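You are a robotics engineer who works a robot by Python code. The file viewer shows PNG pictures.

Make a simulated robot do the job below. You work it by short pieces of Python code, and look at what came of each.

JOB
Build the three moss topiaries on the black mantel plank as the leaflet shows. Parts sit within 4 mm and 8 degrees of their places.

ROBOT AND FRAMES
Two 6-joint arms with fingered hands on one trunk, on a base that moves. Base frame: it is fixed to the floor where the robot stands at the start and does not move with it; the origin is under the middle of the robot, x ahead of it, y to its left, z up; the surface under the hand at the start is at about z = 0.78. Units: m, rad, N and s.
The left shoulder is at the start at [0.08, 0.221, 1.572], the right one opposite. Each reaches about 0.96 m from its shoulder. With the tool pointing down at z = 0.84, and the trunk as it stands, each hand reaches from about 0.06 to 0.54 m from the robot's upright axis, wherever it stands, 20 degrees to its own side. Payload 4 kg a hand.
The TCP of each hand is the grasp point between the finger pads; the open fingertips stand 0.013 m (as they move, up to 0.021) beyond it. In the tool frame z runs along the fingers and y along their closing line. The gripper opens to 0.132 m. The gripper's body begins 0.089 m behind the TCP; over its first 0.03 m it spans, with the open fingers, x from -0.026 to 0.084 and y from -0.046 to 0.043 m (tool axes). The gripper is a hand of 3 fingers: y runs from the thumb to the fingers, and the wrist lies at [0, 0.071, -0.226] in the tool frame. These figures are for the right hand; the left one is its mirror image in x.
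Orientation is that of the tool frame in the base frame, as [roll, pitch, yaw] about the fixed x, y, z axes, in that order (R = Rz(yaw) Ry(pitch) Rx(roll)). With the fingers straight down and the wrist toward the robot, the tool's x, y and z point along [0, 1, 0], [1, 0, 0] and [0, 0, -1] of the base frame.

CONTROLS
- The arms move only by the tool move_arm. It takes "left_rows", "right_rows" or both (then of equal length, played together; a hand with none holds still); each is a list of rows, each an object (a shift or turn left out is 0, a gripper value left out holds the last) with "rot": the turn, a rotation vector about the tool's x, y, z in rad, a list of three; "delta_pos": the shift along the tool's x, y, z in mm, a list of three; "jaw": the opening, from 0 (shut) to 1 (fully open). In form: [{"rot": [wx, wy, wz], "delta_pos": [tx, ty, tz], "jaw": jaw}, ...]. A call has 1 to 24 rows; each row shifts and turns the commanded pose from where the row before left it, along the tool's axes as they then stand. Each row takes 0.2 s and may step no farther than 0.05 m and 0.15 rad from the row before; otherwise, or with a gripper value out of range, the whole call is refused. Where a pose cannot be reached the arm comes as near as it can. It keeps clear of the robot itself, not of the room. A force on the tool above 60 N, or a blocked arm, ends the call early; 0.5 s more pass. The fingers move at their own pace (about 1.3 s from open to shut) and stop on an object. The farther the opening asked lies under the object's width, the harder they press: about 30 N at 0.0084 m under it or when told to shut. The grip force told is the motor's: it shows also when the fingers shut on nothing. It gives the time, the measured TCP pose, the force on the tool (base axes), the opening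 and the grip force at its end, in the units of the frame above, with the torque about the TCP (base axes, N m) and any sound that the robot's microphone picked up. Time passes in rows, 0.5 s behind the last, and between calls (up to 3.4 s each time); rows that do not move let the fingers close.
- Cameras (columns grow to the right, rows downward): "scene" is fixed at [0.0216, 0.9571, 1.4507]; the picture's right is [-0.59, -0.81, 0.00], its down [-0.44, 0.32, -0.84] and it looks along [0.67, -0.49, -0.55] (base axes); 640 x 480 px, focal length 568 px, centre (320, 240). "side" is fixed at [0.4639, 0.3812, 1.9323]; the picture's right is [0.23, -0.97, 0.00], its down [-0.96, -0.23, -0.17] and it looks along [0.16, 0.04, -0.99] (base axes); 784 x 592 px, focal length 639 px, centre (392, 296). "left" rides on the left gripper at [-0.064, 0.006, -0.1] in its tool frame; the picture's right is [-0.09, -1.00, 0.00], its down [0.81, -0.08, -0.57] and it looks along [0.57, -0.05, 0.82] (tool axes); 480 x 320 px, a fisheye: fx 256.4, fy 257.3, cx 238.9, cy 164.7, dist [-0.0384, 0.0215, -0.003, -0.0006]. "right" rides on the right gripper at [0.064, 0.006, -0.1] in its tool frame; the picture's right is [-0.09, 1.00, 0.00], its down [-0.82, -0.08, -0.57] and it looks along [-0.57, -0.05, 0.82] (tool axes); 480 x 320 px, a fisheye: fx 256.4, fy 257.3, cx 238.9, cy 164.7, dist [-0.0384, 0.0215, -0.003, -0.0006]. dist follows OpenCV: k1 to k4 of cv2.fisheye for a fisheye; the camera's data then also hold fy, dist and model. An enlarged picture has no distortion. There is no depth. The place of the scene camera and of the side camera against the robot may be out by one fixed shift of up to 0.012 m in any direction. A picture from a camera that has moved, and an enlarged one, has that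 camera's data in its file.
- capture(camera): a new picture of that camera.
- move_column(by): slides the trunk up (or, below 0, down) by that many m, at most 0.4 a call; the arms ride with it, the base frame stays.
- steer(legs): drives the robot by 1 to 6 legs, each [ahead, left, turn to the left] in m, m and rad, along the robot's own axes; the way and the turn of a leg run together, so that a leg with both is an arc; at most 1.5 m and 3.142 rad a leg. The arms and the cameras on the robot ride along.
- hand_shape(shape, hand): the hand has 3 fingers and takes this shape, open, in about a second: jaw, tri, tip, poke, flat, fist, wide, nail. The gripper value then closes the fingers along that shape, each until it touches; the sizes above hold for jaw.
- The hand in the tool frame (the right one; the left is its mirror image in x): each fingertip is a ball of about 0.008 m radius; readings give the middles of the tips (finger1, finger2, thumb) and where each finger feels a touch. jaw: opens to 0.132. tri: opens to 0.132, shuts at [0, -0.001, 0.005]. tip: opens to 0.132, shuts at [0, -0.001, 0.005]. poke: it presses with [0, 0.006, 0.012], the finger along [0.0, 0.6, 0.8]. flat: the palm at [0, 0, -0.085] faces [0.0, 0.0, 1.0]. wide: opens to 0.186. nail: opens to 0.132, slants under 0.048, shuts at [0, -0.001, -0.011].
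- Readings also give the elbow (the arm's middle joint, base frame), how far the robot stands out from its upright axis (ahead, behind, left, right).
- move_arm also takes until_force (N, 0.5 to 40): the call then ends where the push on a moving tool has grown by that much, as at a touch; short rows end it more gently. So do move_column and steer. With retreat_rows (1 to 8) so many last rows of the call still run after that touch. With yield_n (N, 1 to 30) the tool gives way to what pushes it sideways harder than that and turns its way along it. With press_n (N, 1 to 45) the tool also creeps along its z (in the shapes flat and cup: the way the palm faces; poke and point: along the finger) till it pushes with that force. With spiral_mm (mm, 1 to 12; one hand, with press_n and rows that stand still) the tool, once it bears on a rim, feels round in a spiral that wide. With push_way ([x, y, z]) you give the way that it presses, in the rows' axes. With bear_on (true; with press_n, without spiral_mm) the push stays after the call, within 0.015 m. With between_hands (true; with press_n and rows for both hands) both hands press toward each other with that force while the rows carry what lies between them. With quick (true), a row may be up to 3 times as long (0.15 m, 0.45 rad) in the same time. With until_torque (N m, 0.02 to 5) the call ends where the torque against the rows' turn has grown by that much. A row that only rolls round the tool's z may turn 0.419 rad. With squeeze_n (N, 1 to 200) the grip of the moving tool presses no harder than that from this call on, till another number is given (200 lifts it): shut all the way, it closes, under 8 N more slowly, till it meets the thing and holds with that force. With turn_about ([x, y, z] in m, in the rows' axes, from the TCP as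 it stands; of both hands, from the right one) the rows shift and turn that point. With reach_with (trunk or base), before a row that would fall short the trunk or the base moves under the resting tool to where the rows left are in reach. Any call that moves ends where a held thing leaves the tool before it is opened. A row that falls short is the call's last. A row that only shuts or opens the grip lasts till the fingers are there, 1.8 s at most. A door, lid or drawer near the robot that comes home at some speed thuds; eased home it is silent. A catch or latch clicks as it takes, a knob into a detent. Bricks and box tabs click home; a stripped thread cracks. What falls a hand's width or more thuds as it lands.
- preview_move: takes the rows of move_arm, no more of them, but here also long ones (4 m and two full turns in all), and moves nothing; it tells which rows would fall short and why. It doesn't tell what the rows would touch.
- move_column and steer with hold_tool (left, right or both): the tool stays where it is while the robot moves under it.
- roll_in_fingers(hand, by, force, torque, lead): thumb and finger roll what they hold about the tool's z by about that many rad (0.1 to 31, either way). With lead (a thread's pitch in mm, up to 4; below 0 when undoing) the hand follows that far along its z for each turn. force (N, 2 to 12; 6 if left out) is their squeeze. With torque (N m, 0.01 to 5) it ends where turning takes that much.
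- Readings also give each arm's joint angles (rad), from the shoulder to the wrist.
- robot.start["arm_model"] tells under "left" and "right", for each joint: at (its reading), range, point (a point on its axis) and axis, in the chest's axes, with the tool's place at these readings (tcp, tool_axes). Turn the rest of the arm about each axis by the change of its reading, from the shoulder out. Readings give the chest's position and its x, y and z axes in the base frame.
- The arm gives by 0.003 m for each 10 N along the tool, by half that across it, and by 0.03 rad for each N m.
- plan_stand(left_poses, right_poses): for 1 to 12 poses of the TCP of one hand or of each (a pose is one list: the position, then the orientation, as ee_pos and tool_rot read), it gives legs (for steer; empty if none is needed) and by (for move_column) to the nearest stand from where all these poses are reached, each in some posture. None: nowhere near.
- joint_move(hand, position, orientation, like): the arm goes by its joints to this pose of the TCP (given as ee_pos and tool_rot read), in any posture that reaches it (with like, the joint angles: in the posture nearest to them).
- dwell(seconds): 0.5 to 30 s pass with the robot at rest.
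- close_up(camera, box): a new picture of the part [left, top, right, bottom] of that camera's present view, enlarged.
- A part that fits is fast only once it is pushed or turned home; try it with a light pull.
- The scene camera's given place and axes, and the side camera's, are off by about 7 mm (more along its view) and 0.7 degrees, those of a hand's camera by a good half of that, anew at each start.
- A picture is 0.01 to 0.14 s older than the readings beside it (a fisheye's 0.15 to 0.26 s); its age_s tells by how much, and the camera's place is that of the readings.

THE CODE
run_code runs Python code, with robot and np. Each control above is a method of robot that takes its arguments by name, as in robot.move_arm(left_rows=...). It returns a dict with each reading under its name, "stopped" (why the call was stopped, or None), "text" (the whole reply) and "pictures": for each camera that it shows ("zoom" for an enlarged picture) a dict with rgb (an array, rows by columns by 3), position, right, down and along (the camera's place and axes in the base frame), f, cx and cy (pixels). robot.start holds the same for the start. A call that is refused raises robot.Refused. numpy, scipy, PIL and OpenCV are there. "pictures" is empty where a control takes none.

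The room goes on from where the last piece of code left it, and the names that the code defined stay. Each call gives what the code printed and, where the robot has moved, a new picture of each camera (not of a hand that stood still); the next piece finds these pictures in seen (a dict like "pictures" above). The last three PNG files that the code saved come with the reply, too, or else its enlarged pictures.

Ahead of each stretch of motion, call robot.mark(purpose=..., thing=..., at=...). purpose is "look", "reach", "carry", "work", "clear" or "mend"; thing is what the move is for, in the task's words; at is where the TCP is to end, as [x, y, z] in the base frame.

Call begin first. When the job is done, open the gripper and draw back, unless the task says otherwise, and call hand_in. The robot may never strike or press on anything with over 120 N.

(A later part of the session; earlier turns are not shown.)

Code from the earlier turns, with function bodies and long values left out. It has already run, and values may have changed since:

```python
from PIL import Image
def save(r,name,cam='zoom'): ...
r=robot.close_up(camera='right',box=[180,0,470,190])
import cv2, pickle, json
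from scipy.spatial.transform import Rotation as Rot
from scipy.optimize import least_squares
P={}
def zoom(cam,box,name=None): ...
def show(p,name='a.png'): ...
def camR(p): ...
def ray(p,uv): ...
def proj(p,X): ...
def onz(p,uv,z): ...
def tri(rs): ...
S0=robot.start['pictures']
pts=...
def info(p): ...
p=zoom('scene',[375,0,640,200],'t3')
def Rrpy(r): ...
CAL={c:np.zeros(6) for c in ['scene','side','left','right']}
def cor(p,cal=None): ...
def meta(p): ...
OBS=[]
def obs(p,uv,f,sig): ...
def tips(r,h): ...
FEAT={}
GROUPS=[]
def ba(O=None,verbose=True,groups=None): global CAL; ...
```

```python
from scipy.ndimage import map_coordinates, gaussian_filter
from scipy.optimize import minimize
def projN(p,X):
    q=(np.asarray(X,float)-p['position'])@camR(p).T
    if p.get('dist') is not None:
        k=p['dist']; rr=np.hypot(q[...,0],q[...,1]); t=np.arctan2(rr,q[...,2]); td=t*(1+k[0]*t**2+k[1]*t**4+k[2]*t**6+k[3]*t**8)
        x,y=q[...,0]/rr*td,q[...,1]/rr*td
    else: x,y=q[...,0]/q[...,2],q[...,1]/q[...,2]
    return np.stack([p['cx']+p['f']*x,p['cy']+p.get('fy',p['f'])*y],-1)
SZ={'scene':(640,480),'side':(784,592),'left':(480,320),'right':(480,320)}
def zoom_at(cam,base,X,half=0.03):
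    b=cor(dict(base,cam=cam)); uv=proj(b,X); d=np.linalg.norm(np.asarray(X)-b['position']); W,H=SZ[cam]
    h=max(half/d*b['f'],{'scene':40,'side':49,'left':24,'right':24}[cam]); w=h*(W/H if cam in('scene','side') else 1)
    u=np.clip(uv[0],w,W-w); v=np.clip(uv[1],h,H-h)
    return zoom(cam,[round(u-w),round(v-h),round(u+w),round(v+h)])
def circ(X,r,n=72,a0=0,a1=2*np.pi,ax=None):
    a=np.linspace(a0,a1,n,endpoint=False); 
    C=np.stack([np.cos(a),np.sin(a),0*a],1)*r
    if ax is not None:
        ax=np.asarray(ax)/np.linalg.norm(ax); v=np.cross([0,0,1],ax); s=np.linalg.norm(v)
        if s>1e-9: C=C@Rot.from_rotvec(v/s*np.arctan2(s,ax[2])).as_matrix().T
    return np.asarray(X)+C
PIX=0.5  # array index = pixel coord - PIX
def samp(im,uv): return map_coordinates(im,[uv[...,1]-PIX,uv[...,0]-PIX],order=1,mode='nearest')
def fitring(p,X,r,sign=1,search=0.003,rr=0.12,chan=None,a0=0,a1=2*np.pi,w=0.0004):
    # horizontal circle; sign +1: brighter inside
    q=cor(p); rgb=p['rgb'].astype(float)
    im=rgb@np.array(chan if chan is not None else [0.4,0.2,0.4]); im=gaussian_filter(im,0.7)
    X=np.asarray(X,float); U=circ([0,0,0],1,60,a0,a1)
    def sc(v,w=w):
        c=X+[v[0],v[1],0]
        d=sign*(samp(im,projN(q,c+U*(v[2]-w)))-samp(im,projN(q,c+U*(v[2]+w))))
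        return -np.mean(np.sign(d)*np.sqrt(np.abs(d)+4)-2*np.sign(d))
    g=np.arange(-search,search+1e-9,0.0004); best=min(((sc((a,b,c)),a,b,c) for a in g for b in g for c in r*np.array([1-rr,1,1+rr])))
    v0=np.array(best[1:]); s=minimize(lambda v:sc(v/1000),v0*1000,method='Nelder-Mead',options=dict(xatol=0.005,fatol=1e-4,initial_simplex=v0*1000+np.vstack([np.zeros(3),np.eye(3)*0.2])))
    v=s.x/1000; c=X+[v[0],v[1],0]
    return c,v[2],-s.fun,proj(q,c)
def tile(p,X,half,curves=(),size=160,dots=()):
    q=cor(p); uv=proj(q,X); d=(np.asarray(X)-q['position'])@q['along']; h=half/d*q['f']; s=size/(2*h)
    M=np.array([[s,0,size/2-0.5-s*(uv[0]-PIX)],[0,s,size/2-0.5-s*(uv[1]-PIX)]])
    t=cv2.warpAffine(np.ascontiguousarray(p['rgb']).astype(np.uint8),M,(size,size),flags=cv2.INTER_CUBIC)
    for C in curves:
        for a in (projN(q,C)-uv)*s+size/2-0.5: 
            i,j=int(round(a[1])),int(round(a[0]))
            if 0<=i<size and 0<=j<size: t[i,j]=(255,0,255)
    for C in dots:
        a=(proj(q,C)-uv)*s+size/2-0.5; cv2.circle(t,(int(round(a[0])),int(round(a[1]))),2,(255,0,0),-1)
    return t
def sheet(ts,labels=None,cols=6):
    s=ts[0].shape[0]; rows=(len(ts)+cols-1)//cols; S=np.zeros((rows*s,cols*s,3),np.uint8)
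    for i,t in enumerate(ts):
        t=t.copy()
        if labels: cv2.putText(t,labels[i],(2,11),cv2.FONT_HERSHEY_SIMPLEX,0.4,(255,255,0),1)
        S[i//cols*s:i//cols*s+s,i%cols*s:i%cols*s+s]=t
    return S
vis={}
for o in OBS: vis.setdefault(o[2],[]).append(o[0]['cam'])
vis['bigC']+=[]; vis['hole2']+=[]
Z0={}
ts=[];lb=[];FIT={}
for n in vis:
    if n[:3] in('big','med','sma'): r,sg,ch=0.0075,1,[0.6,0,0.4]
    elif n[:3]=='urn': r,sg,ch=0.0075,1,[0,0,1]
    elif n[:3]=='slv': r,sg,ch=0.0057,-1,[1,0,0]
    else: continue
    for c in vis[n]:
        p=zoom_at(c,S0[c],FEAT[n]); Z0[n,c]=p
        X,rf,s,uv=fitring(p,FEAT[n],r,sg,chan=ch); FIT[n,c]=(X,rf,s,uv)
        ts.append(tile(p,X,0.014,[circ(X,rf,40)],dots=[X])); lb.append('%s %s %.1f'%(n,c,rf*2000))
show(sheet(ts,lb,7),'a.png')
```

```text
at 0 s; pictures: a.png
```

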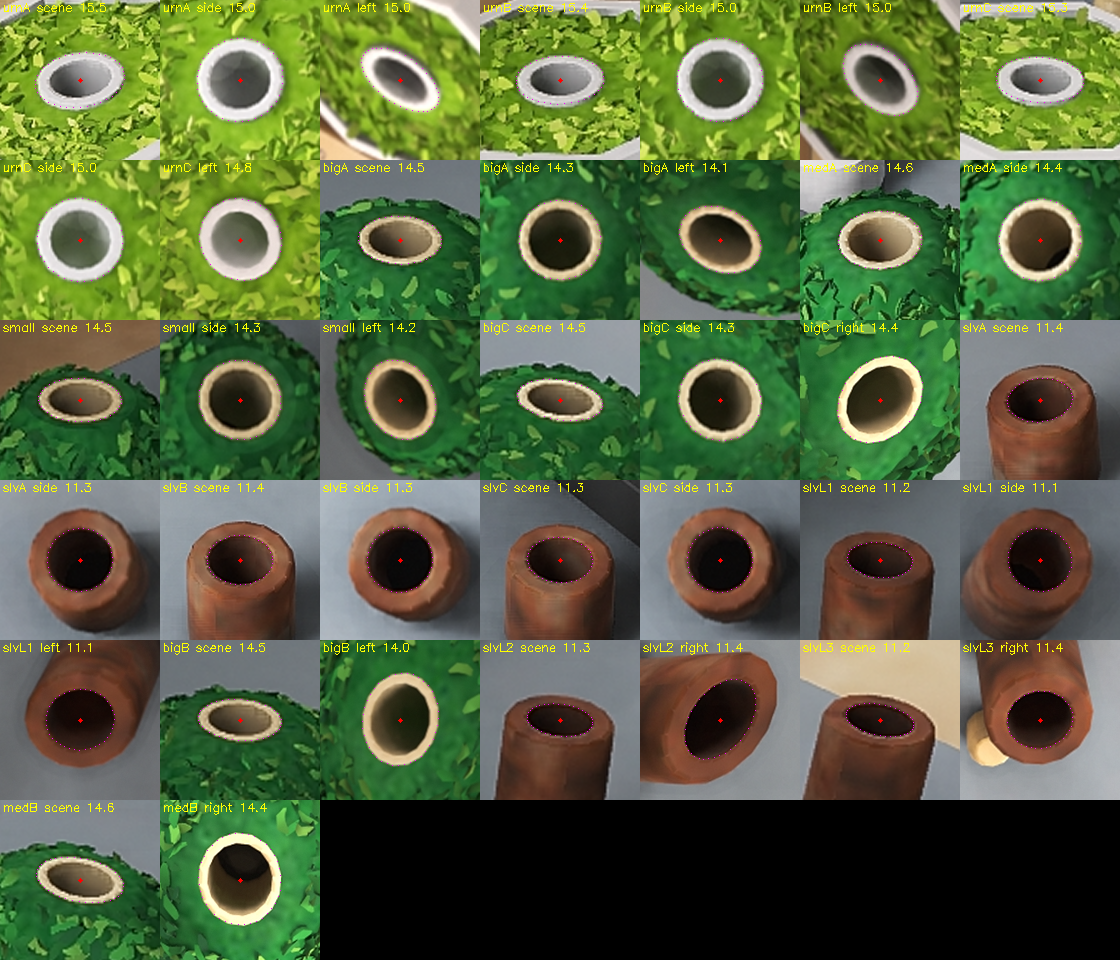

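```python
old=OBS; OBS=[o for o in old if (o[2],o[0]['cam']) not in FIT]
OBS=[(o[0],o[1],o[2],0.003) for o in OBS]
for (n,c),f in FIT.items(): obs(Z0[n,c],f[3],n,0.0002 if not(n[:3]=='urn' and c=='scene') else 0.0004)
GROUPS[:]=[(['urnA','urnB','urnC'],0.0002),(['bigA','bigB','bigC'],0.0002),(['medA','medB'],0.0002),(['slvA','slvB','slvC'],0.0002),(['slvL1','slvL2','slvL3'],0.0002),(['hole1','hole2','hole3'],0.0002),(['matFL','matFR','matBL','matBR'],0.0002),(['finA','finB','finC'],0.0002)]
ba()
def grid(t,step=20):
    t=t.copy()
    for i in range(0,t.shape[0],step): t[i,:4]=(255,255,0)
    for i in range(0,t.shape[1],step): t[-4:,i]=(255,255,0)
    return t
ts=[];lb=[];TI=[]
for n in ['dS','dM','dL','matFL','matFR','matBL','matBR','finA','finB','finC']:
    for c in vis[n]:
        p=zoom_at(c,S0[c],FEAT[n]); Z0[n,c]=p
        ts.append(tile(p,FEAT[n],0.012,[circ(FEAT[n],0.005,30)] if n[0]=='d' else [],200,dots=[FEAT[n]])); lb.append(n+' '+c)
show(sheet(ts,lb,6),'a.png')
ts=[];lb=[]
def sph(q,X,r,n=40): return circ(X,r,n,ax=np.asarray(X)-q['position'])
for h in ['left','right']:
    for c in ['scene','side',h]:
        for i,t in enumerate(tips(robot.start,h)):
            p=zoom_at(c,S0[c],t,0.02); Z0[h+str(i),c]=p
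            ts.append(tile(p,t,0.02,[sph(cor(p),t,0.008)],200,dots=[t])); lb.append('%s%d %s'%(h,i,c))
show(sheet(ts,lb,6),'b.png')
```

```text
scene [ -7.525  -10.0662  -3.7061] [ 0.5259 -0.2284  0.3041] sd [4.4 3.8 7. ] [0.12 0.16 0.11]
side [-3.1514 -1.1309  6.7801] [-0.123  -0.0511 -0.3089] sd [4.5 4.7 5.9] [0.23 0.19 0.18]
left [-0.1995  1.2843 -4.4342] [-0.3478 -0.0711  0.1554] sd [2.2 2.3 2.6] [0.13 0.18 0.17]
right [ 0.7064 -2.4522  3.3514] [ 0.0628 -0.0125 -0.0699] sd [2.2 2.5 2.5] [0.24 0.22 0.21]
bigA [0.7022 0.4014 0.8404] sd [2.5 2.8 3.5] sc(0.0,0.0) si(-0.0,-0.0) le(0.0,0.0)
bigB [0.7915 0.1808 0.8404] sd [2.7 2.5 3.5] sc(0.0,-0.0) le(0.0,0.0)
bigC [0.6756 0.0401 0.8404] sd [2.3 2.6 3.5] sc(-0.0,0.0) si(0.0,0.0) ri(-0.0,0.0)
dL [0.8231 0.5902 1.0444] sd [4.8 4.4 4.8] sc(-1.3,-0.5) si(0.9,1.1)
dM [0.825  0.5404 0.9957] sd [4.7 4.2 5. ] sc(-0.5,-0.2) si(0.3,0.4)
dS [0.82   0.6421 0.9368] sd [4.8 4.7 5.3] sc(-0.9,-0.3) si(0.6,0.8)
finA [0.6525 0.5656 0.8177] sd [3.7 4.3 4.6] sc(1.2,-0.8) si(-1.2,-0.6)
finB [0.825  0.026  0.8177] sd [4.8 4.2 4.6] sc(0.8,0.1) ri(0.8,-0.2)
finC [ 0.8198 -0.0251  0.8177] sd [4.  4.  4.6] sc(-0.7,2.0) si(0.4,0.0) ri(0.2,0.7)
hole1 [0.5902 0.428  0.8072] sd [3.5 3.8 4.5] sc(1.0,0.0) si(-0.6,-0.8)
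hole2 [0.5965 0.3078 0.8072] sd [3.4 3.6 4.5] sc(-0.1,0.4) si(0.2,-0.0)
hole3 [0.6022 0.1865 0.8072] sd [3.  3.2 4.5] sc(1.1,0.7) si(2.6,-0.2) le(-1.8,2.4)
matBL [0.8651 0.6927 0.7864] sd [4.7 5.1 4.5] sc(-2.1,1.3) si(2.4,0.8)
matBR [ 0.906  -0.0849  0.7864] sd [4.4 4.3 4.5] sc(-0.0,-0.6) si(0.0,-0.6) ri(-1.1,-0.5)
matFL [0.4876 0.6706 0.7864] sd [3.7 4.8 4.5] sc(1.3,-1.7) si(-2.0,-0.1)
matFR [ 0.5269 -0.1043  0.7864] sd [3.  4.2 4.5] sc(0.5,-0.2) si(-0.2,-0.1) ri(0.2,-0.2)
medA [0.5982 0.5915 0.8284] sd [2.6 3.7 3.6] sc(0.0,-0.0) si(-0.0,-0.0)
medB [0.5637 0.0731 0.8284] sd [2.3 2.5 3.6] sc(0.0,0.0) ri(0.0,-0.0)
slvA [0.6735 0.6184 0.8049] sd [2.7 3.9 3.7] sc(-0.0,-0.0) si(0.0,0.0)
slvB [0.5223 0.6011 0.8049] sd [2.7 3.8 3.7] sc(0.0,0.0) si(0.0,-0.0)
slvC [0.5595 0.512  0.8049] sd [2.5 3.3 3.7] sc(-0.0,-0.0) si(0.0,0.0)
slvL1 [0.6937 0.2773 0.8218] sd [2.4 2.5 3.6] sc(-0.0,0.0) si(0.0,0.0) le(0.0,-0.0)
slvL2 [0.7428 0.0921 0.8218] sd [2.5 2.5 3.6] sc(-0.0,-0.0) ri(-0.0,-0.0)
slvL3 [ 0.5925 -0.0436  0.8218] sd [2.3 3.  3.6] sc(0.0,0.0) ri(0.0,-0.0)
small [0.8442 0.3043 0.8164] sd [3.  2.6 3.7] sc(0.0,0.0) si(-0.0,-0.0) le(-0.0,-0.0)
urnA [0.7604 0.6435 0.8466] sd [3.  4.1 3.5] sc(0.0,0.0) si(0.0,-0.0) le(-0.0,0.0)
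urnB [0.8274 0.466  0.8466] sd [3.  3.2 3.5] sc(0.0,0.0) si(-0.0,0.0) le(-0.0,-0.0)
urnC [0.7568 0.2791 0.8466] sd [2.6 2.5 3.5] sc(0.1,0.1) si(-0.0,-0.0) le(-0.0,-0.0)
rms 0.6713009065029863
at 0 s; pictures: a.png, b.png
```

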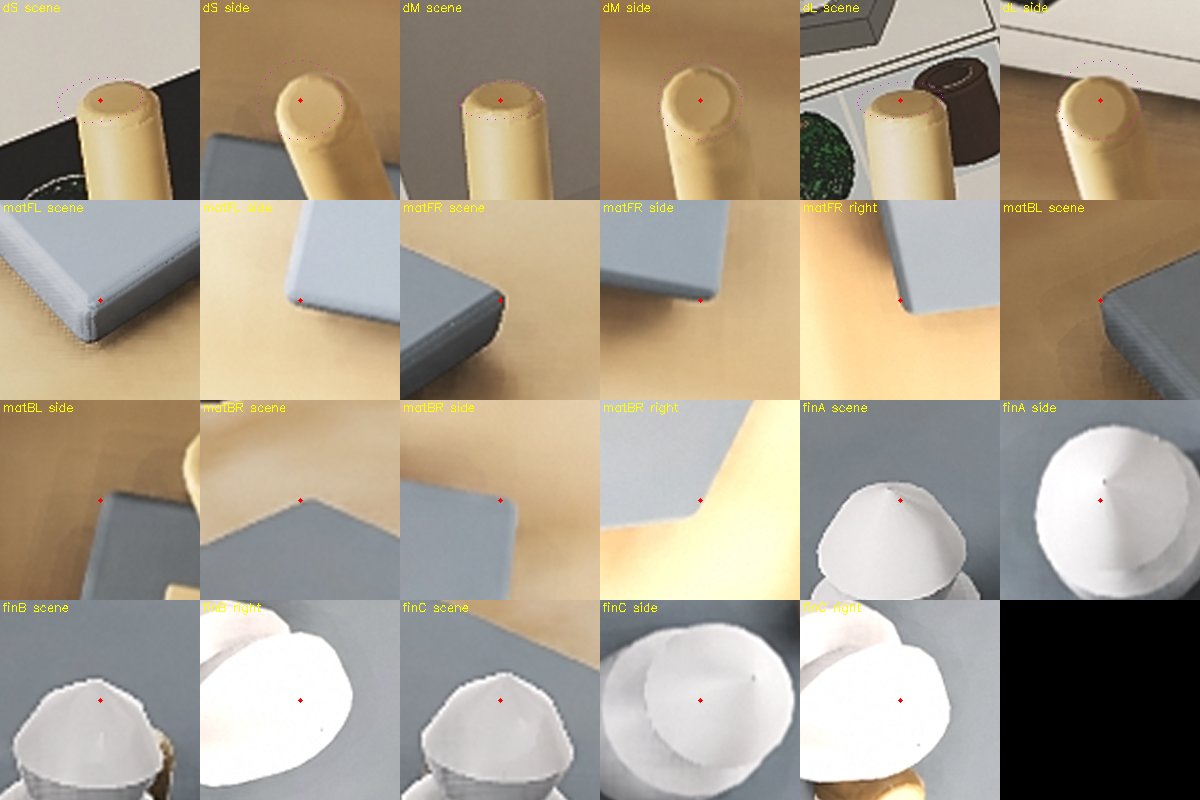

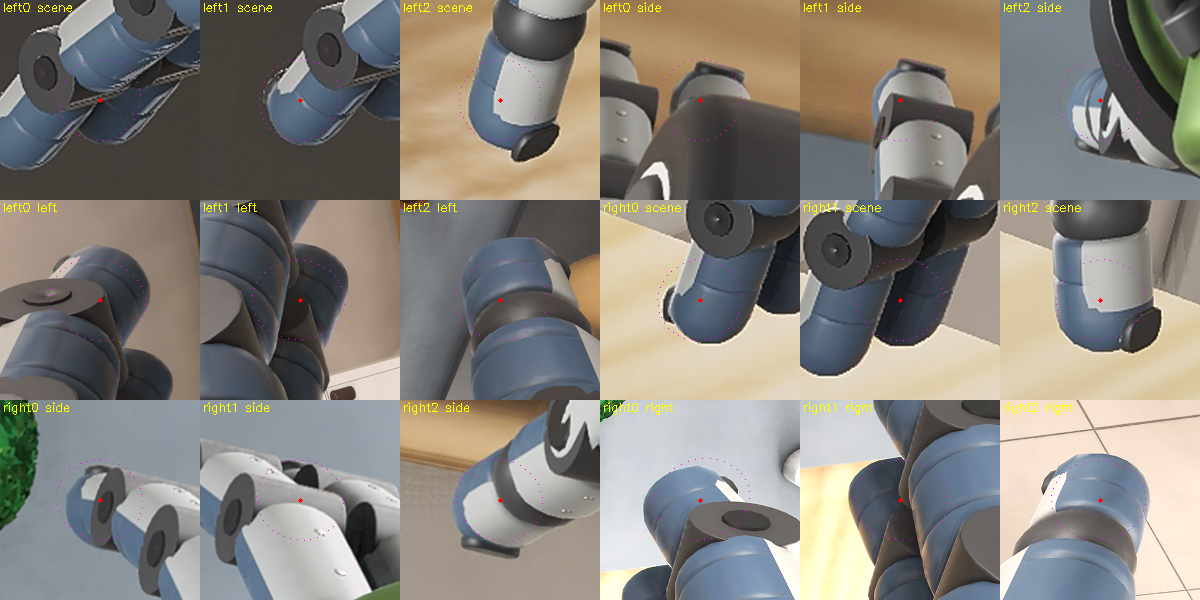

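```python
def tile_uv(p,X,half,size,off):
    q=cor(p); uv=proj(q,X); d=(np.asarray(X)-q['position'])@q['along']; s=size/(2*half/d*q['f'])
    return uv+np.array(off)/s
new=[]
for (n,c),off in {('dS','scene'):(17,-1),('dS','side'):(14,4),('dM','scene'):(3,-3),('dM','side'):(1,0),('dL','scene'):(6,3),('dL','side'):(-2,5),
 ('finA','scene'):(-11,-12),('finA','side'):(5,-18),('finB','scene'):(-4,-17),('finB','right'):(21,30),('finC','scene'):(4,-22),('finC','side'):(53,-22),('finC','right'):(18,45),
 ('matFL','scene'):(-8,8),('matFL','side'):(-10,-4),('matFR','scene'):(1,-8),('matFR','side'):(16,-8),('matFR','right'):(11,11),('matBL','scene'):(7,-1),('matBL','side'):(9,-7),('matBR','scene'):(13,-1),('matBR','side'):(14,2),('matBR','right'):(-4,14)}.items():
    new.append((meta(Z0[n,c]),tile_uv(Z0[n,c],FEAT[n],0.012,200,off),n,0.0003 if n[0]!='m' else 0.0007))
for (h,i,c),off in {('left',1,'scene'):(5,3),('left',2,'scene'):(11,8),('right',0,'scene'):(11,2),('right',1,'scene'):(3,4),('right',2,'scene'):(2,6),('right',0,'side'):(7,7),('right',2,'side'):(-5,3),
 ('left',0,'left'):(5,-10),('left',1,'left'):(5,-13),('left',2,'left'):(13,-15),('right',0,'right'):(-12,11),('right',1,'right'):(-8,1),('right',2,'right'):(2,2)}.items():
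    t=tips(robot.start,h)[i]; p=Z0[h+str(i),c]
    new.append((meta(p),tile_uv(p,t,0.02,200,off),t,0.001))
ts=[];lb=[]
for n in ['hole1','hole2','hole3']:
    for c in ['scene','side']:
        p=zoom_at(c,S0[c],FEAT[n],0.04); Z0[n,c]=p
        ts.append(tile(p,FEAT[n],0.035,[circ(FEAT[n],0.025,60)],320,dots=[FEAT[n]])); lb.append(n+' '+c)
done={(o[2],o[0]['cam']) for o in new if isinstance(o[2],str)}
OBS=[o for o in OBS if (o[2],o[0]['cam']) not in done]+new
ba()
ts=[];lb=[]
for c in ['scene','side']:
    for n in ['hole1','hole2','hole3']:
        p=Z0[n,c]
        ts.append(tile(p,FEAT[n],0.035,[circ(FEAT[n],0.025,60)],350,dots=[FEAT[n]])); lb.append(n+' '+c)
show(sheet(ts,lb,3),'a.png')
```

```text
scene [-7.9045 -9.9501 -6.2629] [ 0.5599 -0.3112  0.2906] sd [2.6 1.5 3. ] [0.07 0.12 0.08]
side [-3.7416 -1.6339  5.155 ] [-0.1015 -0.1148 -0.3761] sd [2.6 3.  2.5] [0.15 0.14 0.13]
left [-1.5888  3.3968 -4.1786] [-0.3654 -0.0412  0.1021] sd [0.8 0.6 0.6] [0.11 0.16 0.12]
right [ 1.5696 -2.8737  1.2918] [ 0.1245 -0.0378 -0.2117] sd [0.6 0.7 0.7] [0.16 0.14 0.13]
bigA [0.7025 0.4035 0.8417] sd [0.8 0.9 0.9] sc(0.0,-0.0) si(-0.0,-0.1) le(0.0,-0.0)
bigB [0.7921 0.1829 0.8417] sd [0.8 0.6 0.9] sc(-0.0,0.0) le(-0.0,-0.0)
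bigC [0.6762 0.0421 0.8417] sd [0.6 0.6 0.9] sc(-0.1,0.0) si(-0.0,0.1) ri(0.0,0.1)
dL [0.8226 0.5922 1.0458] sd [1.5 1.4 0.7] sc(-0.1,-0.0) si(0.1,0.1)
dM [0.8251 0.5423 0.9974] sd [1.3 1.3 0.8] sc(0.0,0.0) si(-0.0,-0.0)
dS [0.8201 0.6426 0.9377] sd [1.4 1.6 0.8] sc(-0.2,-0.1) si(0.1,0.1)
finA [0.6551 0.5676 0.8187] sd [1.1 1.3 1. ] sc(0.0,0.2) si(0.1,-0.1)
finB [0.8298 0.0245 0.8187] sd [1.1 0.8 1. ] sc(0.0,-0.1) ri(-0.0,-0.0)
finC [ 0.825  -0.0288  0.8186] sd [1.  0.9 1. ] sc(0.2,-0.2) si(0.0,-0.1) ri(-0.0,-0.2)
hole1 [0.5904 0.4299 0.8083] sd [2.6 2.6 2.7] sc(1.0,-0.0) si(-0.6,-0.8)
hole2 [0.5969 0.3096 0.8083] sd [2.6 2.6 2.7] sc(-0.1,0.4) si(0.2,-0.0)
hole3 [0.6028 0.1883 0.8083] sd [2.  2.2 2.7] sc(1.1,0.7) si(2.6,-0.1) le(-1.8,2.3)
matBL [0.8662 0.6943 0.7872] sd [1.7 1.8 1.2] sc(-0.3,-0.3) si(0.1,0.3)
matBR [ 0.9071 -0.0846  0.7872] sd [1.5 1.3 1.2] sc(-0.4,0.2) si(0.1,0.2) ri(-0.1,0.2)
matFL [0.4874 0.674  0.7872] sd [1.5 1.7 1.2] sc(-0.1,-0.2) si(-0.0,0.2)
matFR [ 0.5289 -0.1046  0.7872] sd [0.8 1.3 1.2] sc(-0.2,0.1) si(0.1,0.3) ri(0.1,-0.0)
medA [0.5983 0.5935 0.8295] sd [1.2 1.3 0.9] sc(0.0,-0.0) si(-0.0,-0.0)
medB [0.5644 0.0748 0.8295] sd [0.5 0.7 0.9] sc(-0.0,0.0) ri(0.0,0.0)
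slvA [0.6736 0.6205 0.8059] sd [1.2 1.4 1. ] sc(0.0,0.0) si(0.0,-0.0)
slvB [0.5223 0.6031 0.8059] sd [1.2 1.4 1. ] sc(0.0,-0.0) si(-0.0,0.0)
slvC [0.5596 0.5139 0.8059] sd [1.  1.2 1. ] sc(-0.0,-0.0) si(0.0,0.0)
slvL1 [0.6942 0.2793 0.8231] sd [0.6 0.6 0.9] sc(-0.0,-0.0) si(-0.0,0.0) le(0.0,-0.0)
slvL2 [0.7434 0.0942 0.8231] sd [0.7 0.6 0.9] sc(0.0,0.1) ri(0.0,0.0)
slvL3 [ 0.5933 -0.0418  0.8231] sd [0.6 0.9 0.9] sc(-0.0,-0.0) ri(-0.0,0.0)
small [0.8447 0.3064 0.8177] sd [0.9 0.8 1. ] sc(0.1,0.0) si(-0.0,-0.0) le(-0.0,0.0)
urnA [0.7605 0.6457 0.8478] sd [1.3 1.5 0.9] sc(0.1,-0.0) si(0.0,-0.0) le(-0.0,0.1)
urnB [0.8277 0.4682 0.8479] sd [1.1 1.1 0.9] sc(0.1,0.1) si(-0.0,-0.0) le(-0.0,-0.0)
urnC [0.7573 0.2811 0.8479] sd [0.7 0.6 0.9] sc(0.1,0.1) si(-0.0,-0.0) le(0.0,-0.0)
fix scene [0.7955 0.2347 1.0718] [0.7 0.5]
fix scene [0.6648 0.2239 1.0013] [-0.7 -0.8]
fix scene [0.6403 0.0553 0.9903] [-0.8  0.5]
fix scene [0.6398 0.0303 0.9905] [0.7 0.2]
fix scene [0.4912 0.0425 0.992 ] [ 0.6 -0.4]
fix side [0.6403 0.0553 0.9903] [-0.3 -0.2]
fix side [0.4912 0.0425 0.992 ] [1.8 0.2]
fix left [0.7963 0.2113 1.0713] [ 0.1 -0.3]
fix left [0.7955 0.2347 1.0718] [0.1 0.4]
fix left [0.6648 0.2239 1.0013] [-1.   0.9]
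fix right [0.6403 0.0553 0.9903] [ 0.3 -1.1]
fix right [0.6398 0.0303 0.9905] [-0.3  0.5]
fix right [0.4912 0.0425 0.992 ] [ 0.1 -0.1]
rms 0.4450515607335216
at 0 s; pictures: a.png
```

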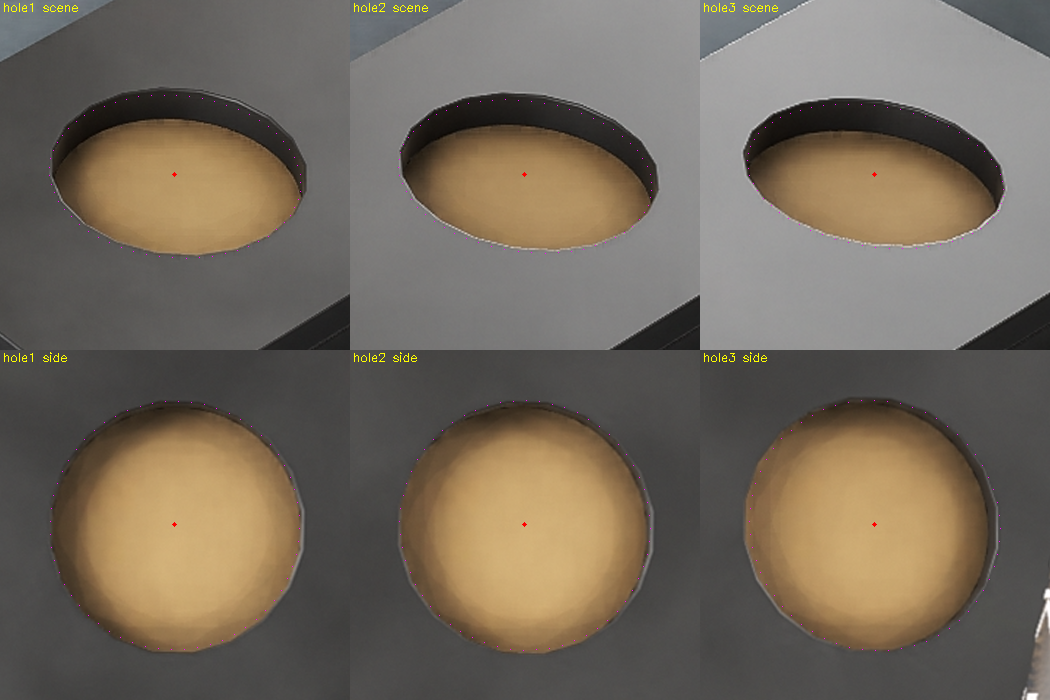

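```python
new=[]
for (n,c),off in {('hole1','scene'):(5,-3.5),('hole2','scene'):(5,-3),('hole3','scene'):(-.5,-2),('hole1','side'):(3,2.5),('hole2','side'):(1.5,2.5),('hole3','side'):(-3,-.5)}.items():
    new.append((meta(Z0[n,c]),tile_uv(Z0[n,c],FEAT[n],0.035,350,off),n,0.0003))
OBS=[o for o in OBS if not(isinstance(o[2],str) and o[2][:4]=='hole')]+new
ba(verbose=2); print([FEAT['hole%d'%i] for i in(1,2,3)])
ZM=0.787
def rect(p,X,ex,ey,hw,hh,res=0.0002,step=0.01):
    # resample the picture on a plane through X, ex right, ey up; grid ticks every step
    q=cor(p); a=np.arange(-hw,hw,res); b=np.arange(hh,-hh,-res)
    W=np.asarray(X)+a[None,:,None]*np.asarray(ex)+b[:,None,None]*np.asarray(ey)
    uv=projN(q,W)-PIX
    t=cv2.remap(np.ascontiguousarray(p['rgb']).astype(np.uint8),uv[...,0].astype(np.float32),uv[...,1].astype(np.float32),cv2.INTER_CUBIC)
    if step:
      for u in np.arange(-int(hw/step),int(hw/step)+1)*step:
        for v in np.arange(-int(hh/step),int(hh/step)+1)*step:
            j,i=int(round((u+hw)/res)),int(round((hh-v)/res))
            cv2.drawMarker(t,(j,i),(255,0,0) if abs(u)+abs(v)<1e-9 else (255,0,255),cv2.MARKER_CROSS,5,1)
    return t
def vrect(p,X,hw,hh,res=0.0002,step=0.01):
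    d=np.asarray(X)-cor(p)['position']; ex=np.cross(d,[0,0,1]); ex/=np.linalg.norm(ex)
    return rect(p,X,ex,[0,0,1],hw,hh,res,step)
def trect(p,X,hw,res=0.0002,step=0.01): return rect(p,X,[0,-1,0],[1,0,0],hw,hw,res,step)
ts=[];lb=[]
for n in ['urnA','urnC','finA','slvL1','slvB','bigA','medA','small']:
    X=np.r_[FEAT[n][:2],ZM+0.03]; p=zoom_at('scene',S0['scene'],X,0.05)
    ts.append(vrect(p,X,0.05,0.05,0.0003)); lb.append(n)
show(sheet(ts,lb,4),'a.png')
ts=[];lb=[]
for n in ['urnA','urnB','urnC']:
    X=FEAT[n]; p=zoom_at('side',S0['side'],X,0.05)
    ts.append(trect(p,X,0.04,0.0002)); lb.append(n)
show(sheet(ts,lb,3),'b.png')
show(zoom('scene',[60,165,110,205]),'c.png')
```

```text
scene [-7.9729 -9.8325 -6.0889] [ 0.5664 -0.3061  0.2898] sd [2.6 1.5 3. ] [0.07 0.12 0.08]
side [-3.5576 -1.7396  5.116 ] [-0.1091 -0.1239 -0.3764] sd [2.6 3.  2.5] [0.15 0.13 0.13]
left [-1.6112  3.4018 -4.2154] [-0.3676 -0.0343  0.1026] sd [0.8 0.6 0.6] [0.11 0.16 0.12]
right [ 1.566  -2.8767  1.2865] [ 0.1257 -0.0385 -0.2096] sd [0.6 0.7 0.7] [0.16 0.14 0.13]
rms 0.2762328131661554
[array([0.5899, 0.4292, 0.8092]), array([0.5962, 0.3092, 0.8093]), array([0.6025, 0.1891, 0.8092])]
at 0 s; pictures: a.png, b.png, c.png
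```

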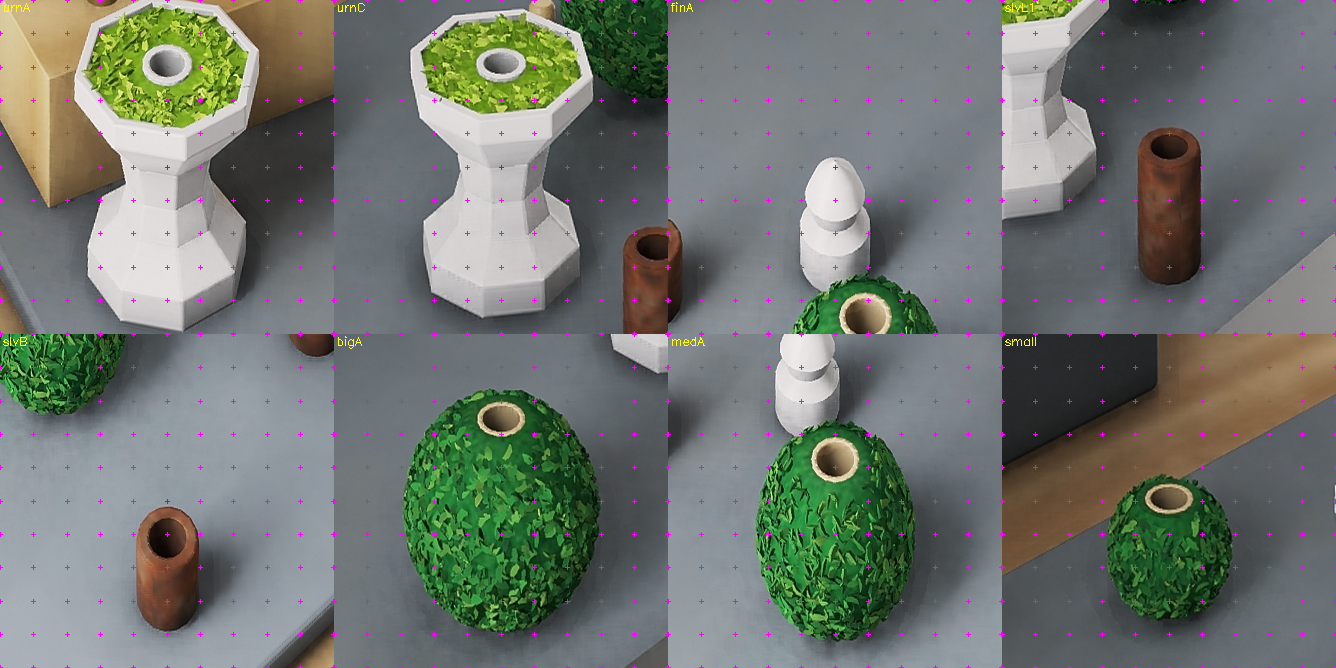

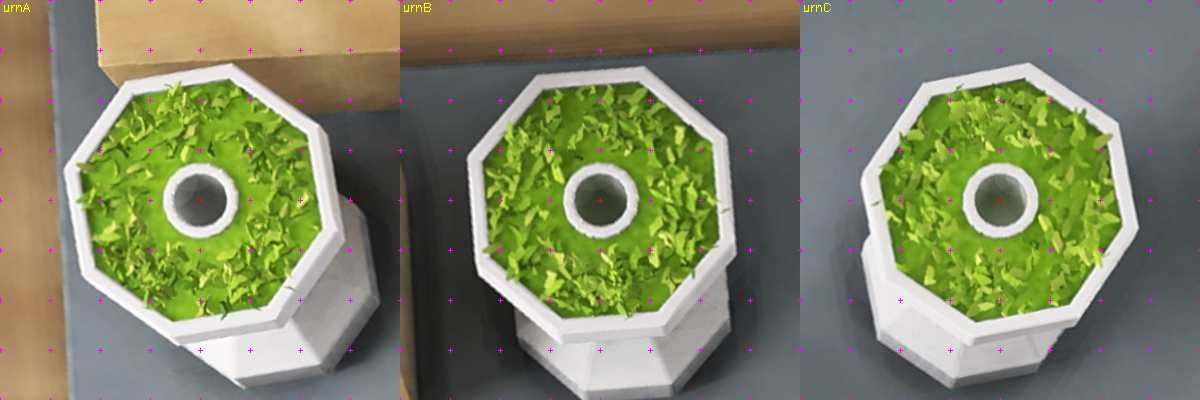

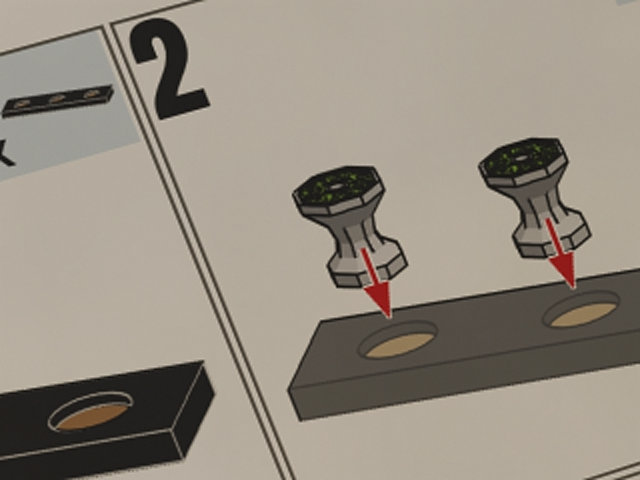

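```python
st=robot.start
def frame(r,h): return np.array(r[h+'_ee_pos']),Rrpy(r[h+'_tool_rot'])
ts=[]
for h in ['left','right']:
    t,R=frame(st,h); X=t+R@[0,0,-0.12]
    p=zoom_at('scene',S0['scene'],X,0.15); show(p,'a.png' if h=='left' else 'b.png')
    p=zoom_at('side',S0['side'],X,0.14); ts.append(p['rgb'])
show(np.hstack(ts),'c.png')
```

```text
at 0 s; pictures: a.png, b.png, c.png
```

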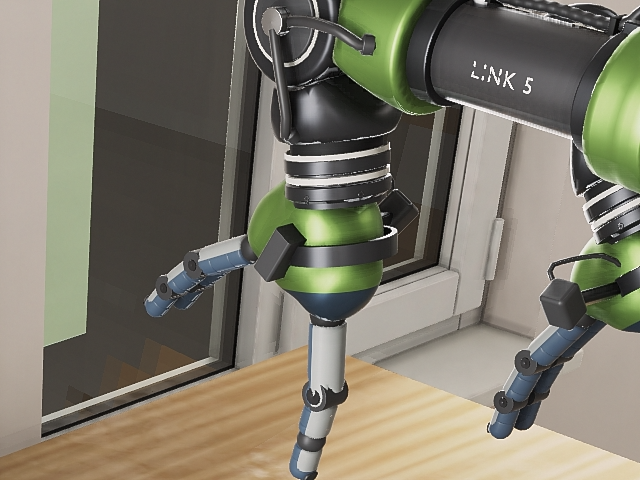

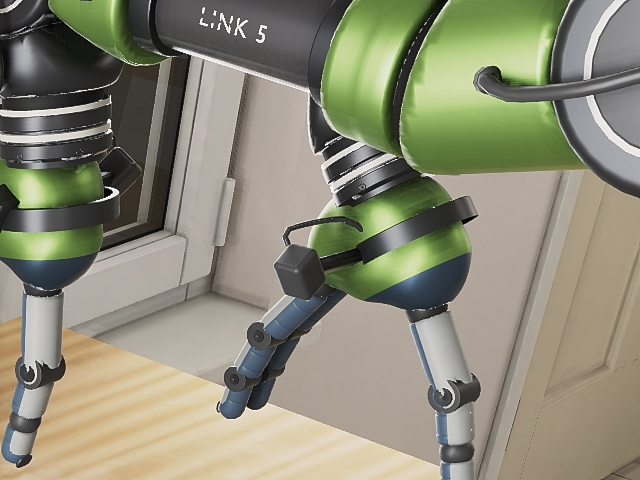

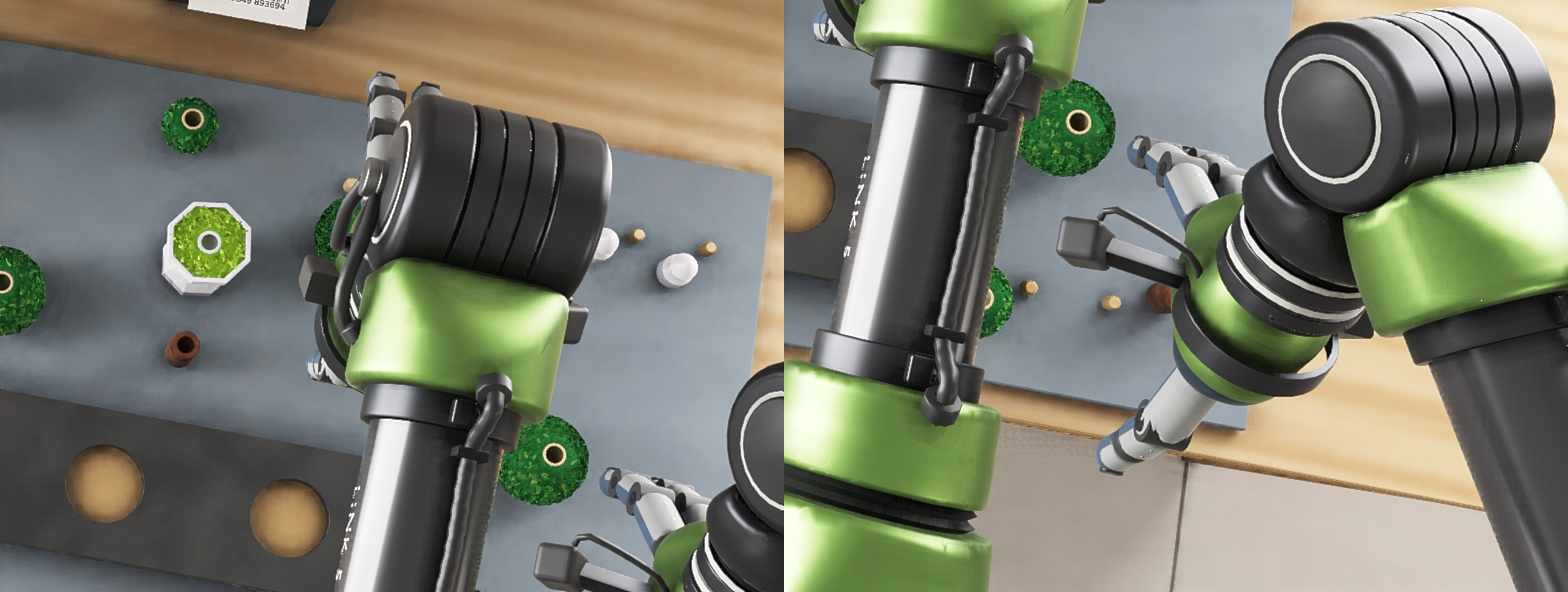

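```python
H={}
for h in ['left','right']:
    t,R=frame(st,h); X=t+R@[0,0,-0.12]
    H[h,'scene']=zoom_at('scene',S0['scene'],X,0.15); H[h,'side']=zoom_at('side',S0['side'],X,0.14)
def tt(h,a,b):
    t,R=frame(st,h); X,e=tri([ray(cor(H[h,'scene']),a),ray(cor(H[h,'side']),b)]); return R.T@(X-t),np.round(e[0],4)
print('left box',tt('left',(281,251),(319,281)))
print('right cam box',tt('right',(299,270),(1083-784,243)))
print('left cam box',tt('left',(400,208),(572,322)))
# tool-frame planes: picture of the hand on its x=0 plane
ts=[]
for h in ['left','right']:
    t,R=frame(st,h)
    p=zoom_at('scene',S0['scene'],t+R@[0,0.02,-0.12],0.22)
    ts.append(rect(p,t+R@[0,0,-0.14],-R[:,1],-R[:,2],0.15,0.17,0.0005,0.02))
show(np.hstack(ts),'a.png')
AM=st['arm_model']
def chest(r): return np.array(r['chest position']),np.array(r['chest axes'])
print(chest(st))
def fk(h,q,all=False):
    m=AM[h]; T=np.eye(4); pts=[]
    for i in range(7):
        pts.append(T[:3,:3]@m['point'][i]+T[:3,3])
        a=np.array(m['axis'][i])
        if np.linalg.norm(a)<0.5: continue
        R=Rot.from_rotvec(a/np.linalg.norm(a)*(q[i]-m['at'][i])).as_matrix(); p=np.array(m['point'][i])
        A=np.eye(4);A[:3,:3]=R;A[:3,3]=p-R@p; T=T@A
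    t=T[:3,:3]@m['tcp']+T[:3,3]; R=T[:3,:3]@np.array(m['tool_axes']).T
    return (t,R,np.array(pts)) if all else (t,R)
for h in ['left','right']:
    t,R,pp=fk(h,AM[h]['at'],True); c,A=chest(st)
    print(h,c+A.T@t,frame(st,h)[0]); print(A.T@R); print(frame(st,h)[1]); print('joints in tool',(pp-t)@R)
    print('axis7 in tool',R.T@AM[h]['axis'][6])
```

```text
left box (array([ 0.0341, -0.0005, -0.1211]), np.float64(0.0001))
right cam box (array([ 0.0736,  0.006 , -0.1176]), np.float64(0.0))
left cam box (array([-0.0806,  0.008 , -0.118 ]), np.float64(0.0011))
(array([0.0058, 0.0011, 1.5713]), array([[ 1.    ,  0.    , -0.0035],
       [ 0.    ,  1.    , -0.0008],
       [ 0.0035,  0.0008,  1.    ]]))
left [0.7251 0.2207 1.0434] [0.7289 0.2231 1.0406]
[[ 0.0003  0.8764  0.4815]
 [ 1.     -0.0003 -0.0002]
 [-0.      0.4815 -0.8764]]
[[ 0.0008  0.8778  0.4791]
 [ 1.     -0.0002 -0.0013]
 [-0.001   0.4791 -0.8778]]
joints in tool [[-0.0001 -0.2609 -0.8641]
 [-0.0002 -0.3109 -0.7733]
 [-0.0001 -0.2953 -0.6618]
 [-0.0001 -0.2217 -0.4071]
 [-0.     -0.1393 -0.3257]
 [ 0.0001  0.0707 -0.2256]
 [ 0.      0.0257 -0.172 ]]
axis7 in tool [ 0.      0.6428 -0.766 ]
right [0.5628 0.042  0.9984] [0.5661 0.0429 0.9956]
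[[-0.0002  1.      0.0024]
 [ 1.      0.0002 -0.0002]
 [-0.0002  0.0024 -1.    ]]
[[-0.0002  1.     -0.0016]
 [ 1.      0.0002 -0.002 ]
 [-0.002  -0.0016 -1.    ]]
joints in tool [[-0.263  -0.481  -0.6778]
 [-0.263  -0.4813 -0.5741]
 [-0.2302 -0.4127 -0.4913]
 [-0.1419 -0.2272 -0.3234]
 [-0.0984 -0.1361 -0.2668]
 [-0.0001  0.0707 -0.2256]
 [-0.0001  0.0257 -0.1721]]
axis7 in tool [ 0.0001 -0.6427  0.766 ]
at 0 s; pictures: a.png
```

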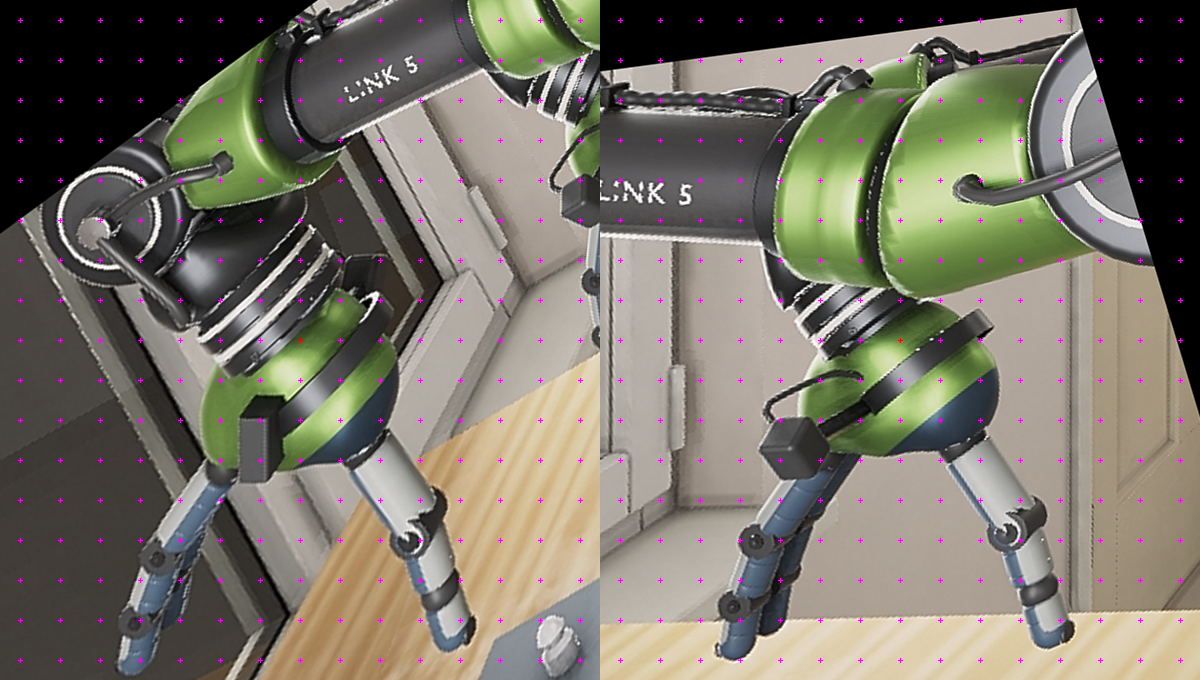

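```python
sc,si=cor(S0['scene']),cor(S0['side'])
print('table edge',onz(si,(76,334),0.781),onz(si,(400,393),0.781),onz(si,(760,458),0.781),onz(sc,(310,462),0.781),onz(sc,(622,252),0.781))
for z in (0.2,0.25,0.3): print('base front',onz(si,(470,502),z),onz(si,(408,560),z), onz(cor(S0['right']),(160,60),z))
p=zoom('side',[225,110,440,272]); P['rack']=p
show(trect(p,[0.83,0.58,0.82],0.13,0.0003),'a.png')
p=zoom('scene',[175,225,310,326]); P['rack2']=p; show(p,'b.png')
p=zoom('scene',[380,170,590,300]); P['pegs']=p
show(rect(p,[0.71,0.07,0.798],[0,-1,0],[1,0,0],0.2,0.2,0.0005,0.02),'c.png')
```

```text
table edge [0.4514 0.9689 0.781 ] [0.4863 0.3769 0.781 ] [ 0.5248 -0.2594  0.781 ] [0.437 0.687 0.781] [ 0.4628 -0.1468  0.781 ]
base front [0.2671 0.1305 0.2   ] [0.0901 0.2542 0.2   ] [ 0.2754 -0.0355  0.2   ]
base front [0.2729 0.1379 0.25  ] [0.101  0.2579 0.25  ] [ 0.2922 -0.0274  0.25  ]
base front [0.2786 0.1453 0.3   ] [0.1118 0.2617 0.3   ] [ 0.3089 -0.0193  0.3   ]
at 0 s; pictures: a.png, b.png, c.png
```

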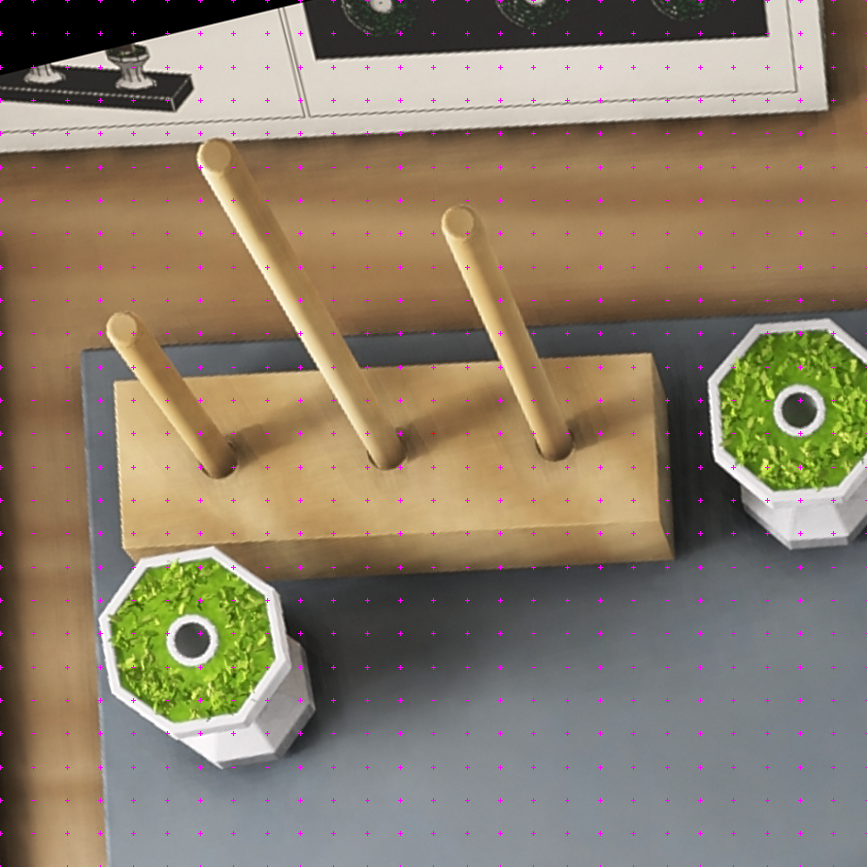

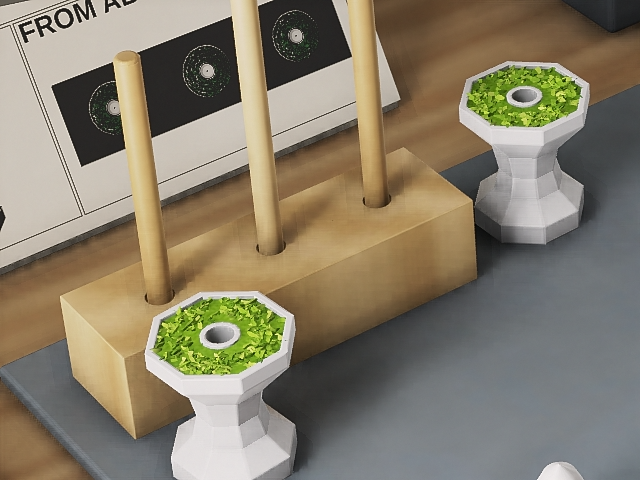

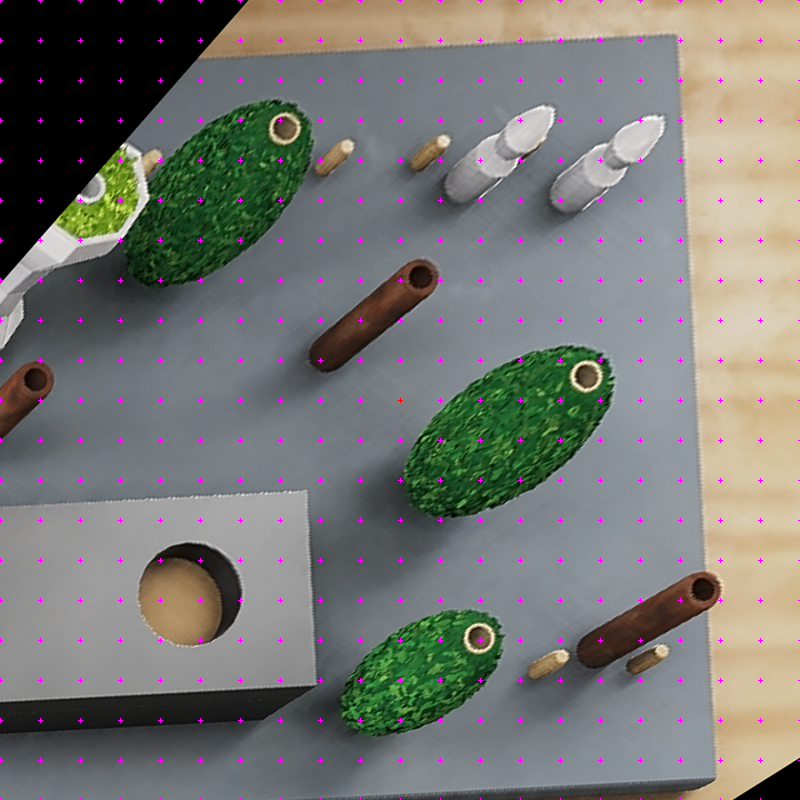

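```python
src='''
import numpy as np
from scipy.spatial.transform import Rotation as Rot
ACT=[0,1,3,4,5,6]
def rodr(a,t):
    K=np.array([[0,-a[2],a[1]],[a[2],0,-a[0]],[-a[1],a[0],0]]); return np.eye(3)+np.sin(t)*K+(1-np.cos(t))*K@K
class Arm:
    def __init__(s,m):
        s.at=np.array(m['at']); s.rg=np.array(m['range']); s.p=np.array(m['point']); a=np.array(m['axis']); s.a=a/np.maximum(np.linalg.norm(a,axis=1),1e-9)[:,None]
        s.t=np.array(m['tcp']); u,_,v=np.linalg.svd(np.array(m['tool_axes']).T); s.R=u@v
    def fk(s,q):
        R=np.eye(3);o=np.zeros(3);P=np.zeros((7,3));A=np.zeros((7,3))
        for i in range(7):
            P[i]=R@s.p[i]+o;A[i]=R@s.a[i]
            if i==2: continue
            Ri=rodr(s.a[i],q[i]-s.at[i]); o=o+R@(s.p[i]-Ri@s.p[i]); R=R@Ri
        return R@s.t+o,R@s.R,P,A
    def ik(s,t,R,q0,n=60):
        q=np.array(q0,float)
        for k in range(n):
            tt,RR,P,A=s.fk(q); e=np.r_[t-tt,0.3*Rot.from_matrix(R@RR.T).as_rotvec()]
            if e@e<1e-9: break
            J=np.vstack([np.cross(A[ACT],tt-P[ACT]).T,0.3*A[ACT].T])
            d=J.T@np.linalg.solve(J@J.T+(1e-5+0.05*(e@e))*np.eye(6),e); m=np.abs(d).max()
            q[ACT]+=d*min(1,0.4/m); q[3]=max(q[3],0.05)
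        return q,np.sqrt(e@e)
    def margin(s,q): return min(min(q[i]-s.rg[i,0],s.rg[i,1]-q[i]) for i in ACT)
'''
open('kin.py','w').write(src); exec(src)
ARM={h:Arm(AM[h]) for h in AM}
CH0,CA0=chest(st)
def stand(x,y,hd,dz):
    Rz=Rot.from_euler('z',hd).as_matrix(); return np.array([x,y,dz])+Rz@(CH0-[0.003,0,0]),Rz@CA0.T   # chest pos, chest->base
def ori(h,psi,th=0):
    # psi: azimuth of tool y (deg); th>0: leaning so that the camera is underneath, th<0 camera on top
    a=np.radians(psi); y=np.array([np.cos(a),np.sin(a),0]); z=np.array([0,0,-1.]); x=np.cross(y,z)
    R=np.array([x,y,z]).T; s=1 if h=='right' else -1
    return R@Rot.from_euler('y',-s*np.radians(th)).as_matrix()
for h in('left','right'):
    R=ori(h,90,28); print(h,R@[0.074*(1 if h=='right' else -1),0,-0.118])
def solve(h,S,t,R,q0):
    c,A=S; q,e=ARM[h].ik(A.T@(np.asarray(t)-c),A.T@R,q0); return q,e
def solveany(h,S,t,R):
    best=None
    for q4,q5,q6 in [(0,-1.3,0),(1,-1.3,1.5),(-1,-1.3,-1.5),(1,-1.3,-1.5),(-1,-1.3,1.5),(0,-1,2.5),(0,-1,-2.5)]:
        q,e=solve(h,S,t,R,[0,0.9,0,1.0,q4,q5,q6])
        q[4]=(q[4]+np.pi)%(2*np.pi)-np.pi;q[6]=(q[6]+np.pi)%(2*np.pi)-np.pi
        if q[5]>0: q[5]*=-1; q[4]=(q[4])%(2*np.pi)-np.pi; q[6]=(q[6])%(2*np.pi)-np.pi; q,e=solve(h,S,t,R,q)
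        if e<1e-3: return q,ARM[h].margin(q)
    return None,-9
```

```text
left [ 0.1207 -0.      0.0694]
right [-0.1207  0.      0.0694]
at 0 s; pictures: none, as the robot has not moved
```

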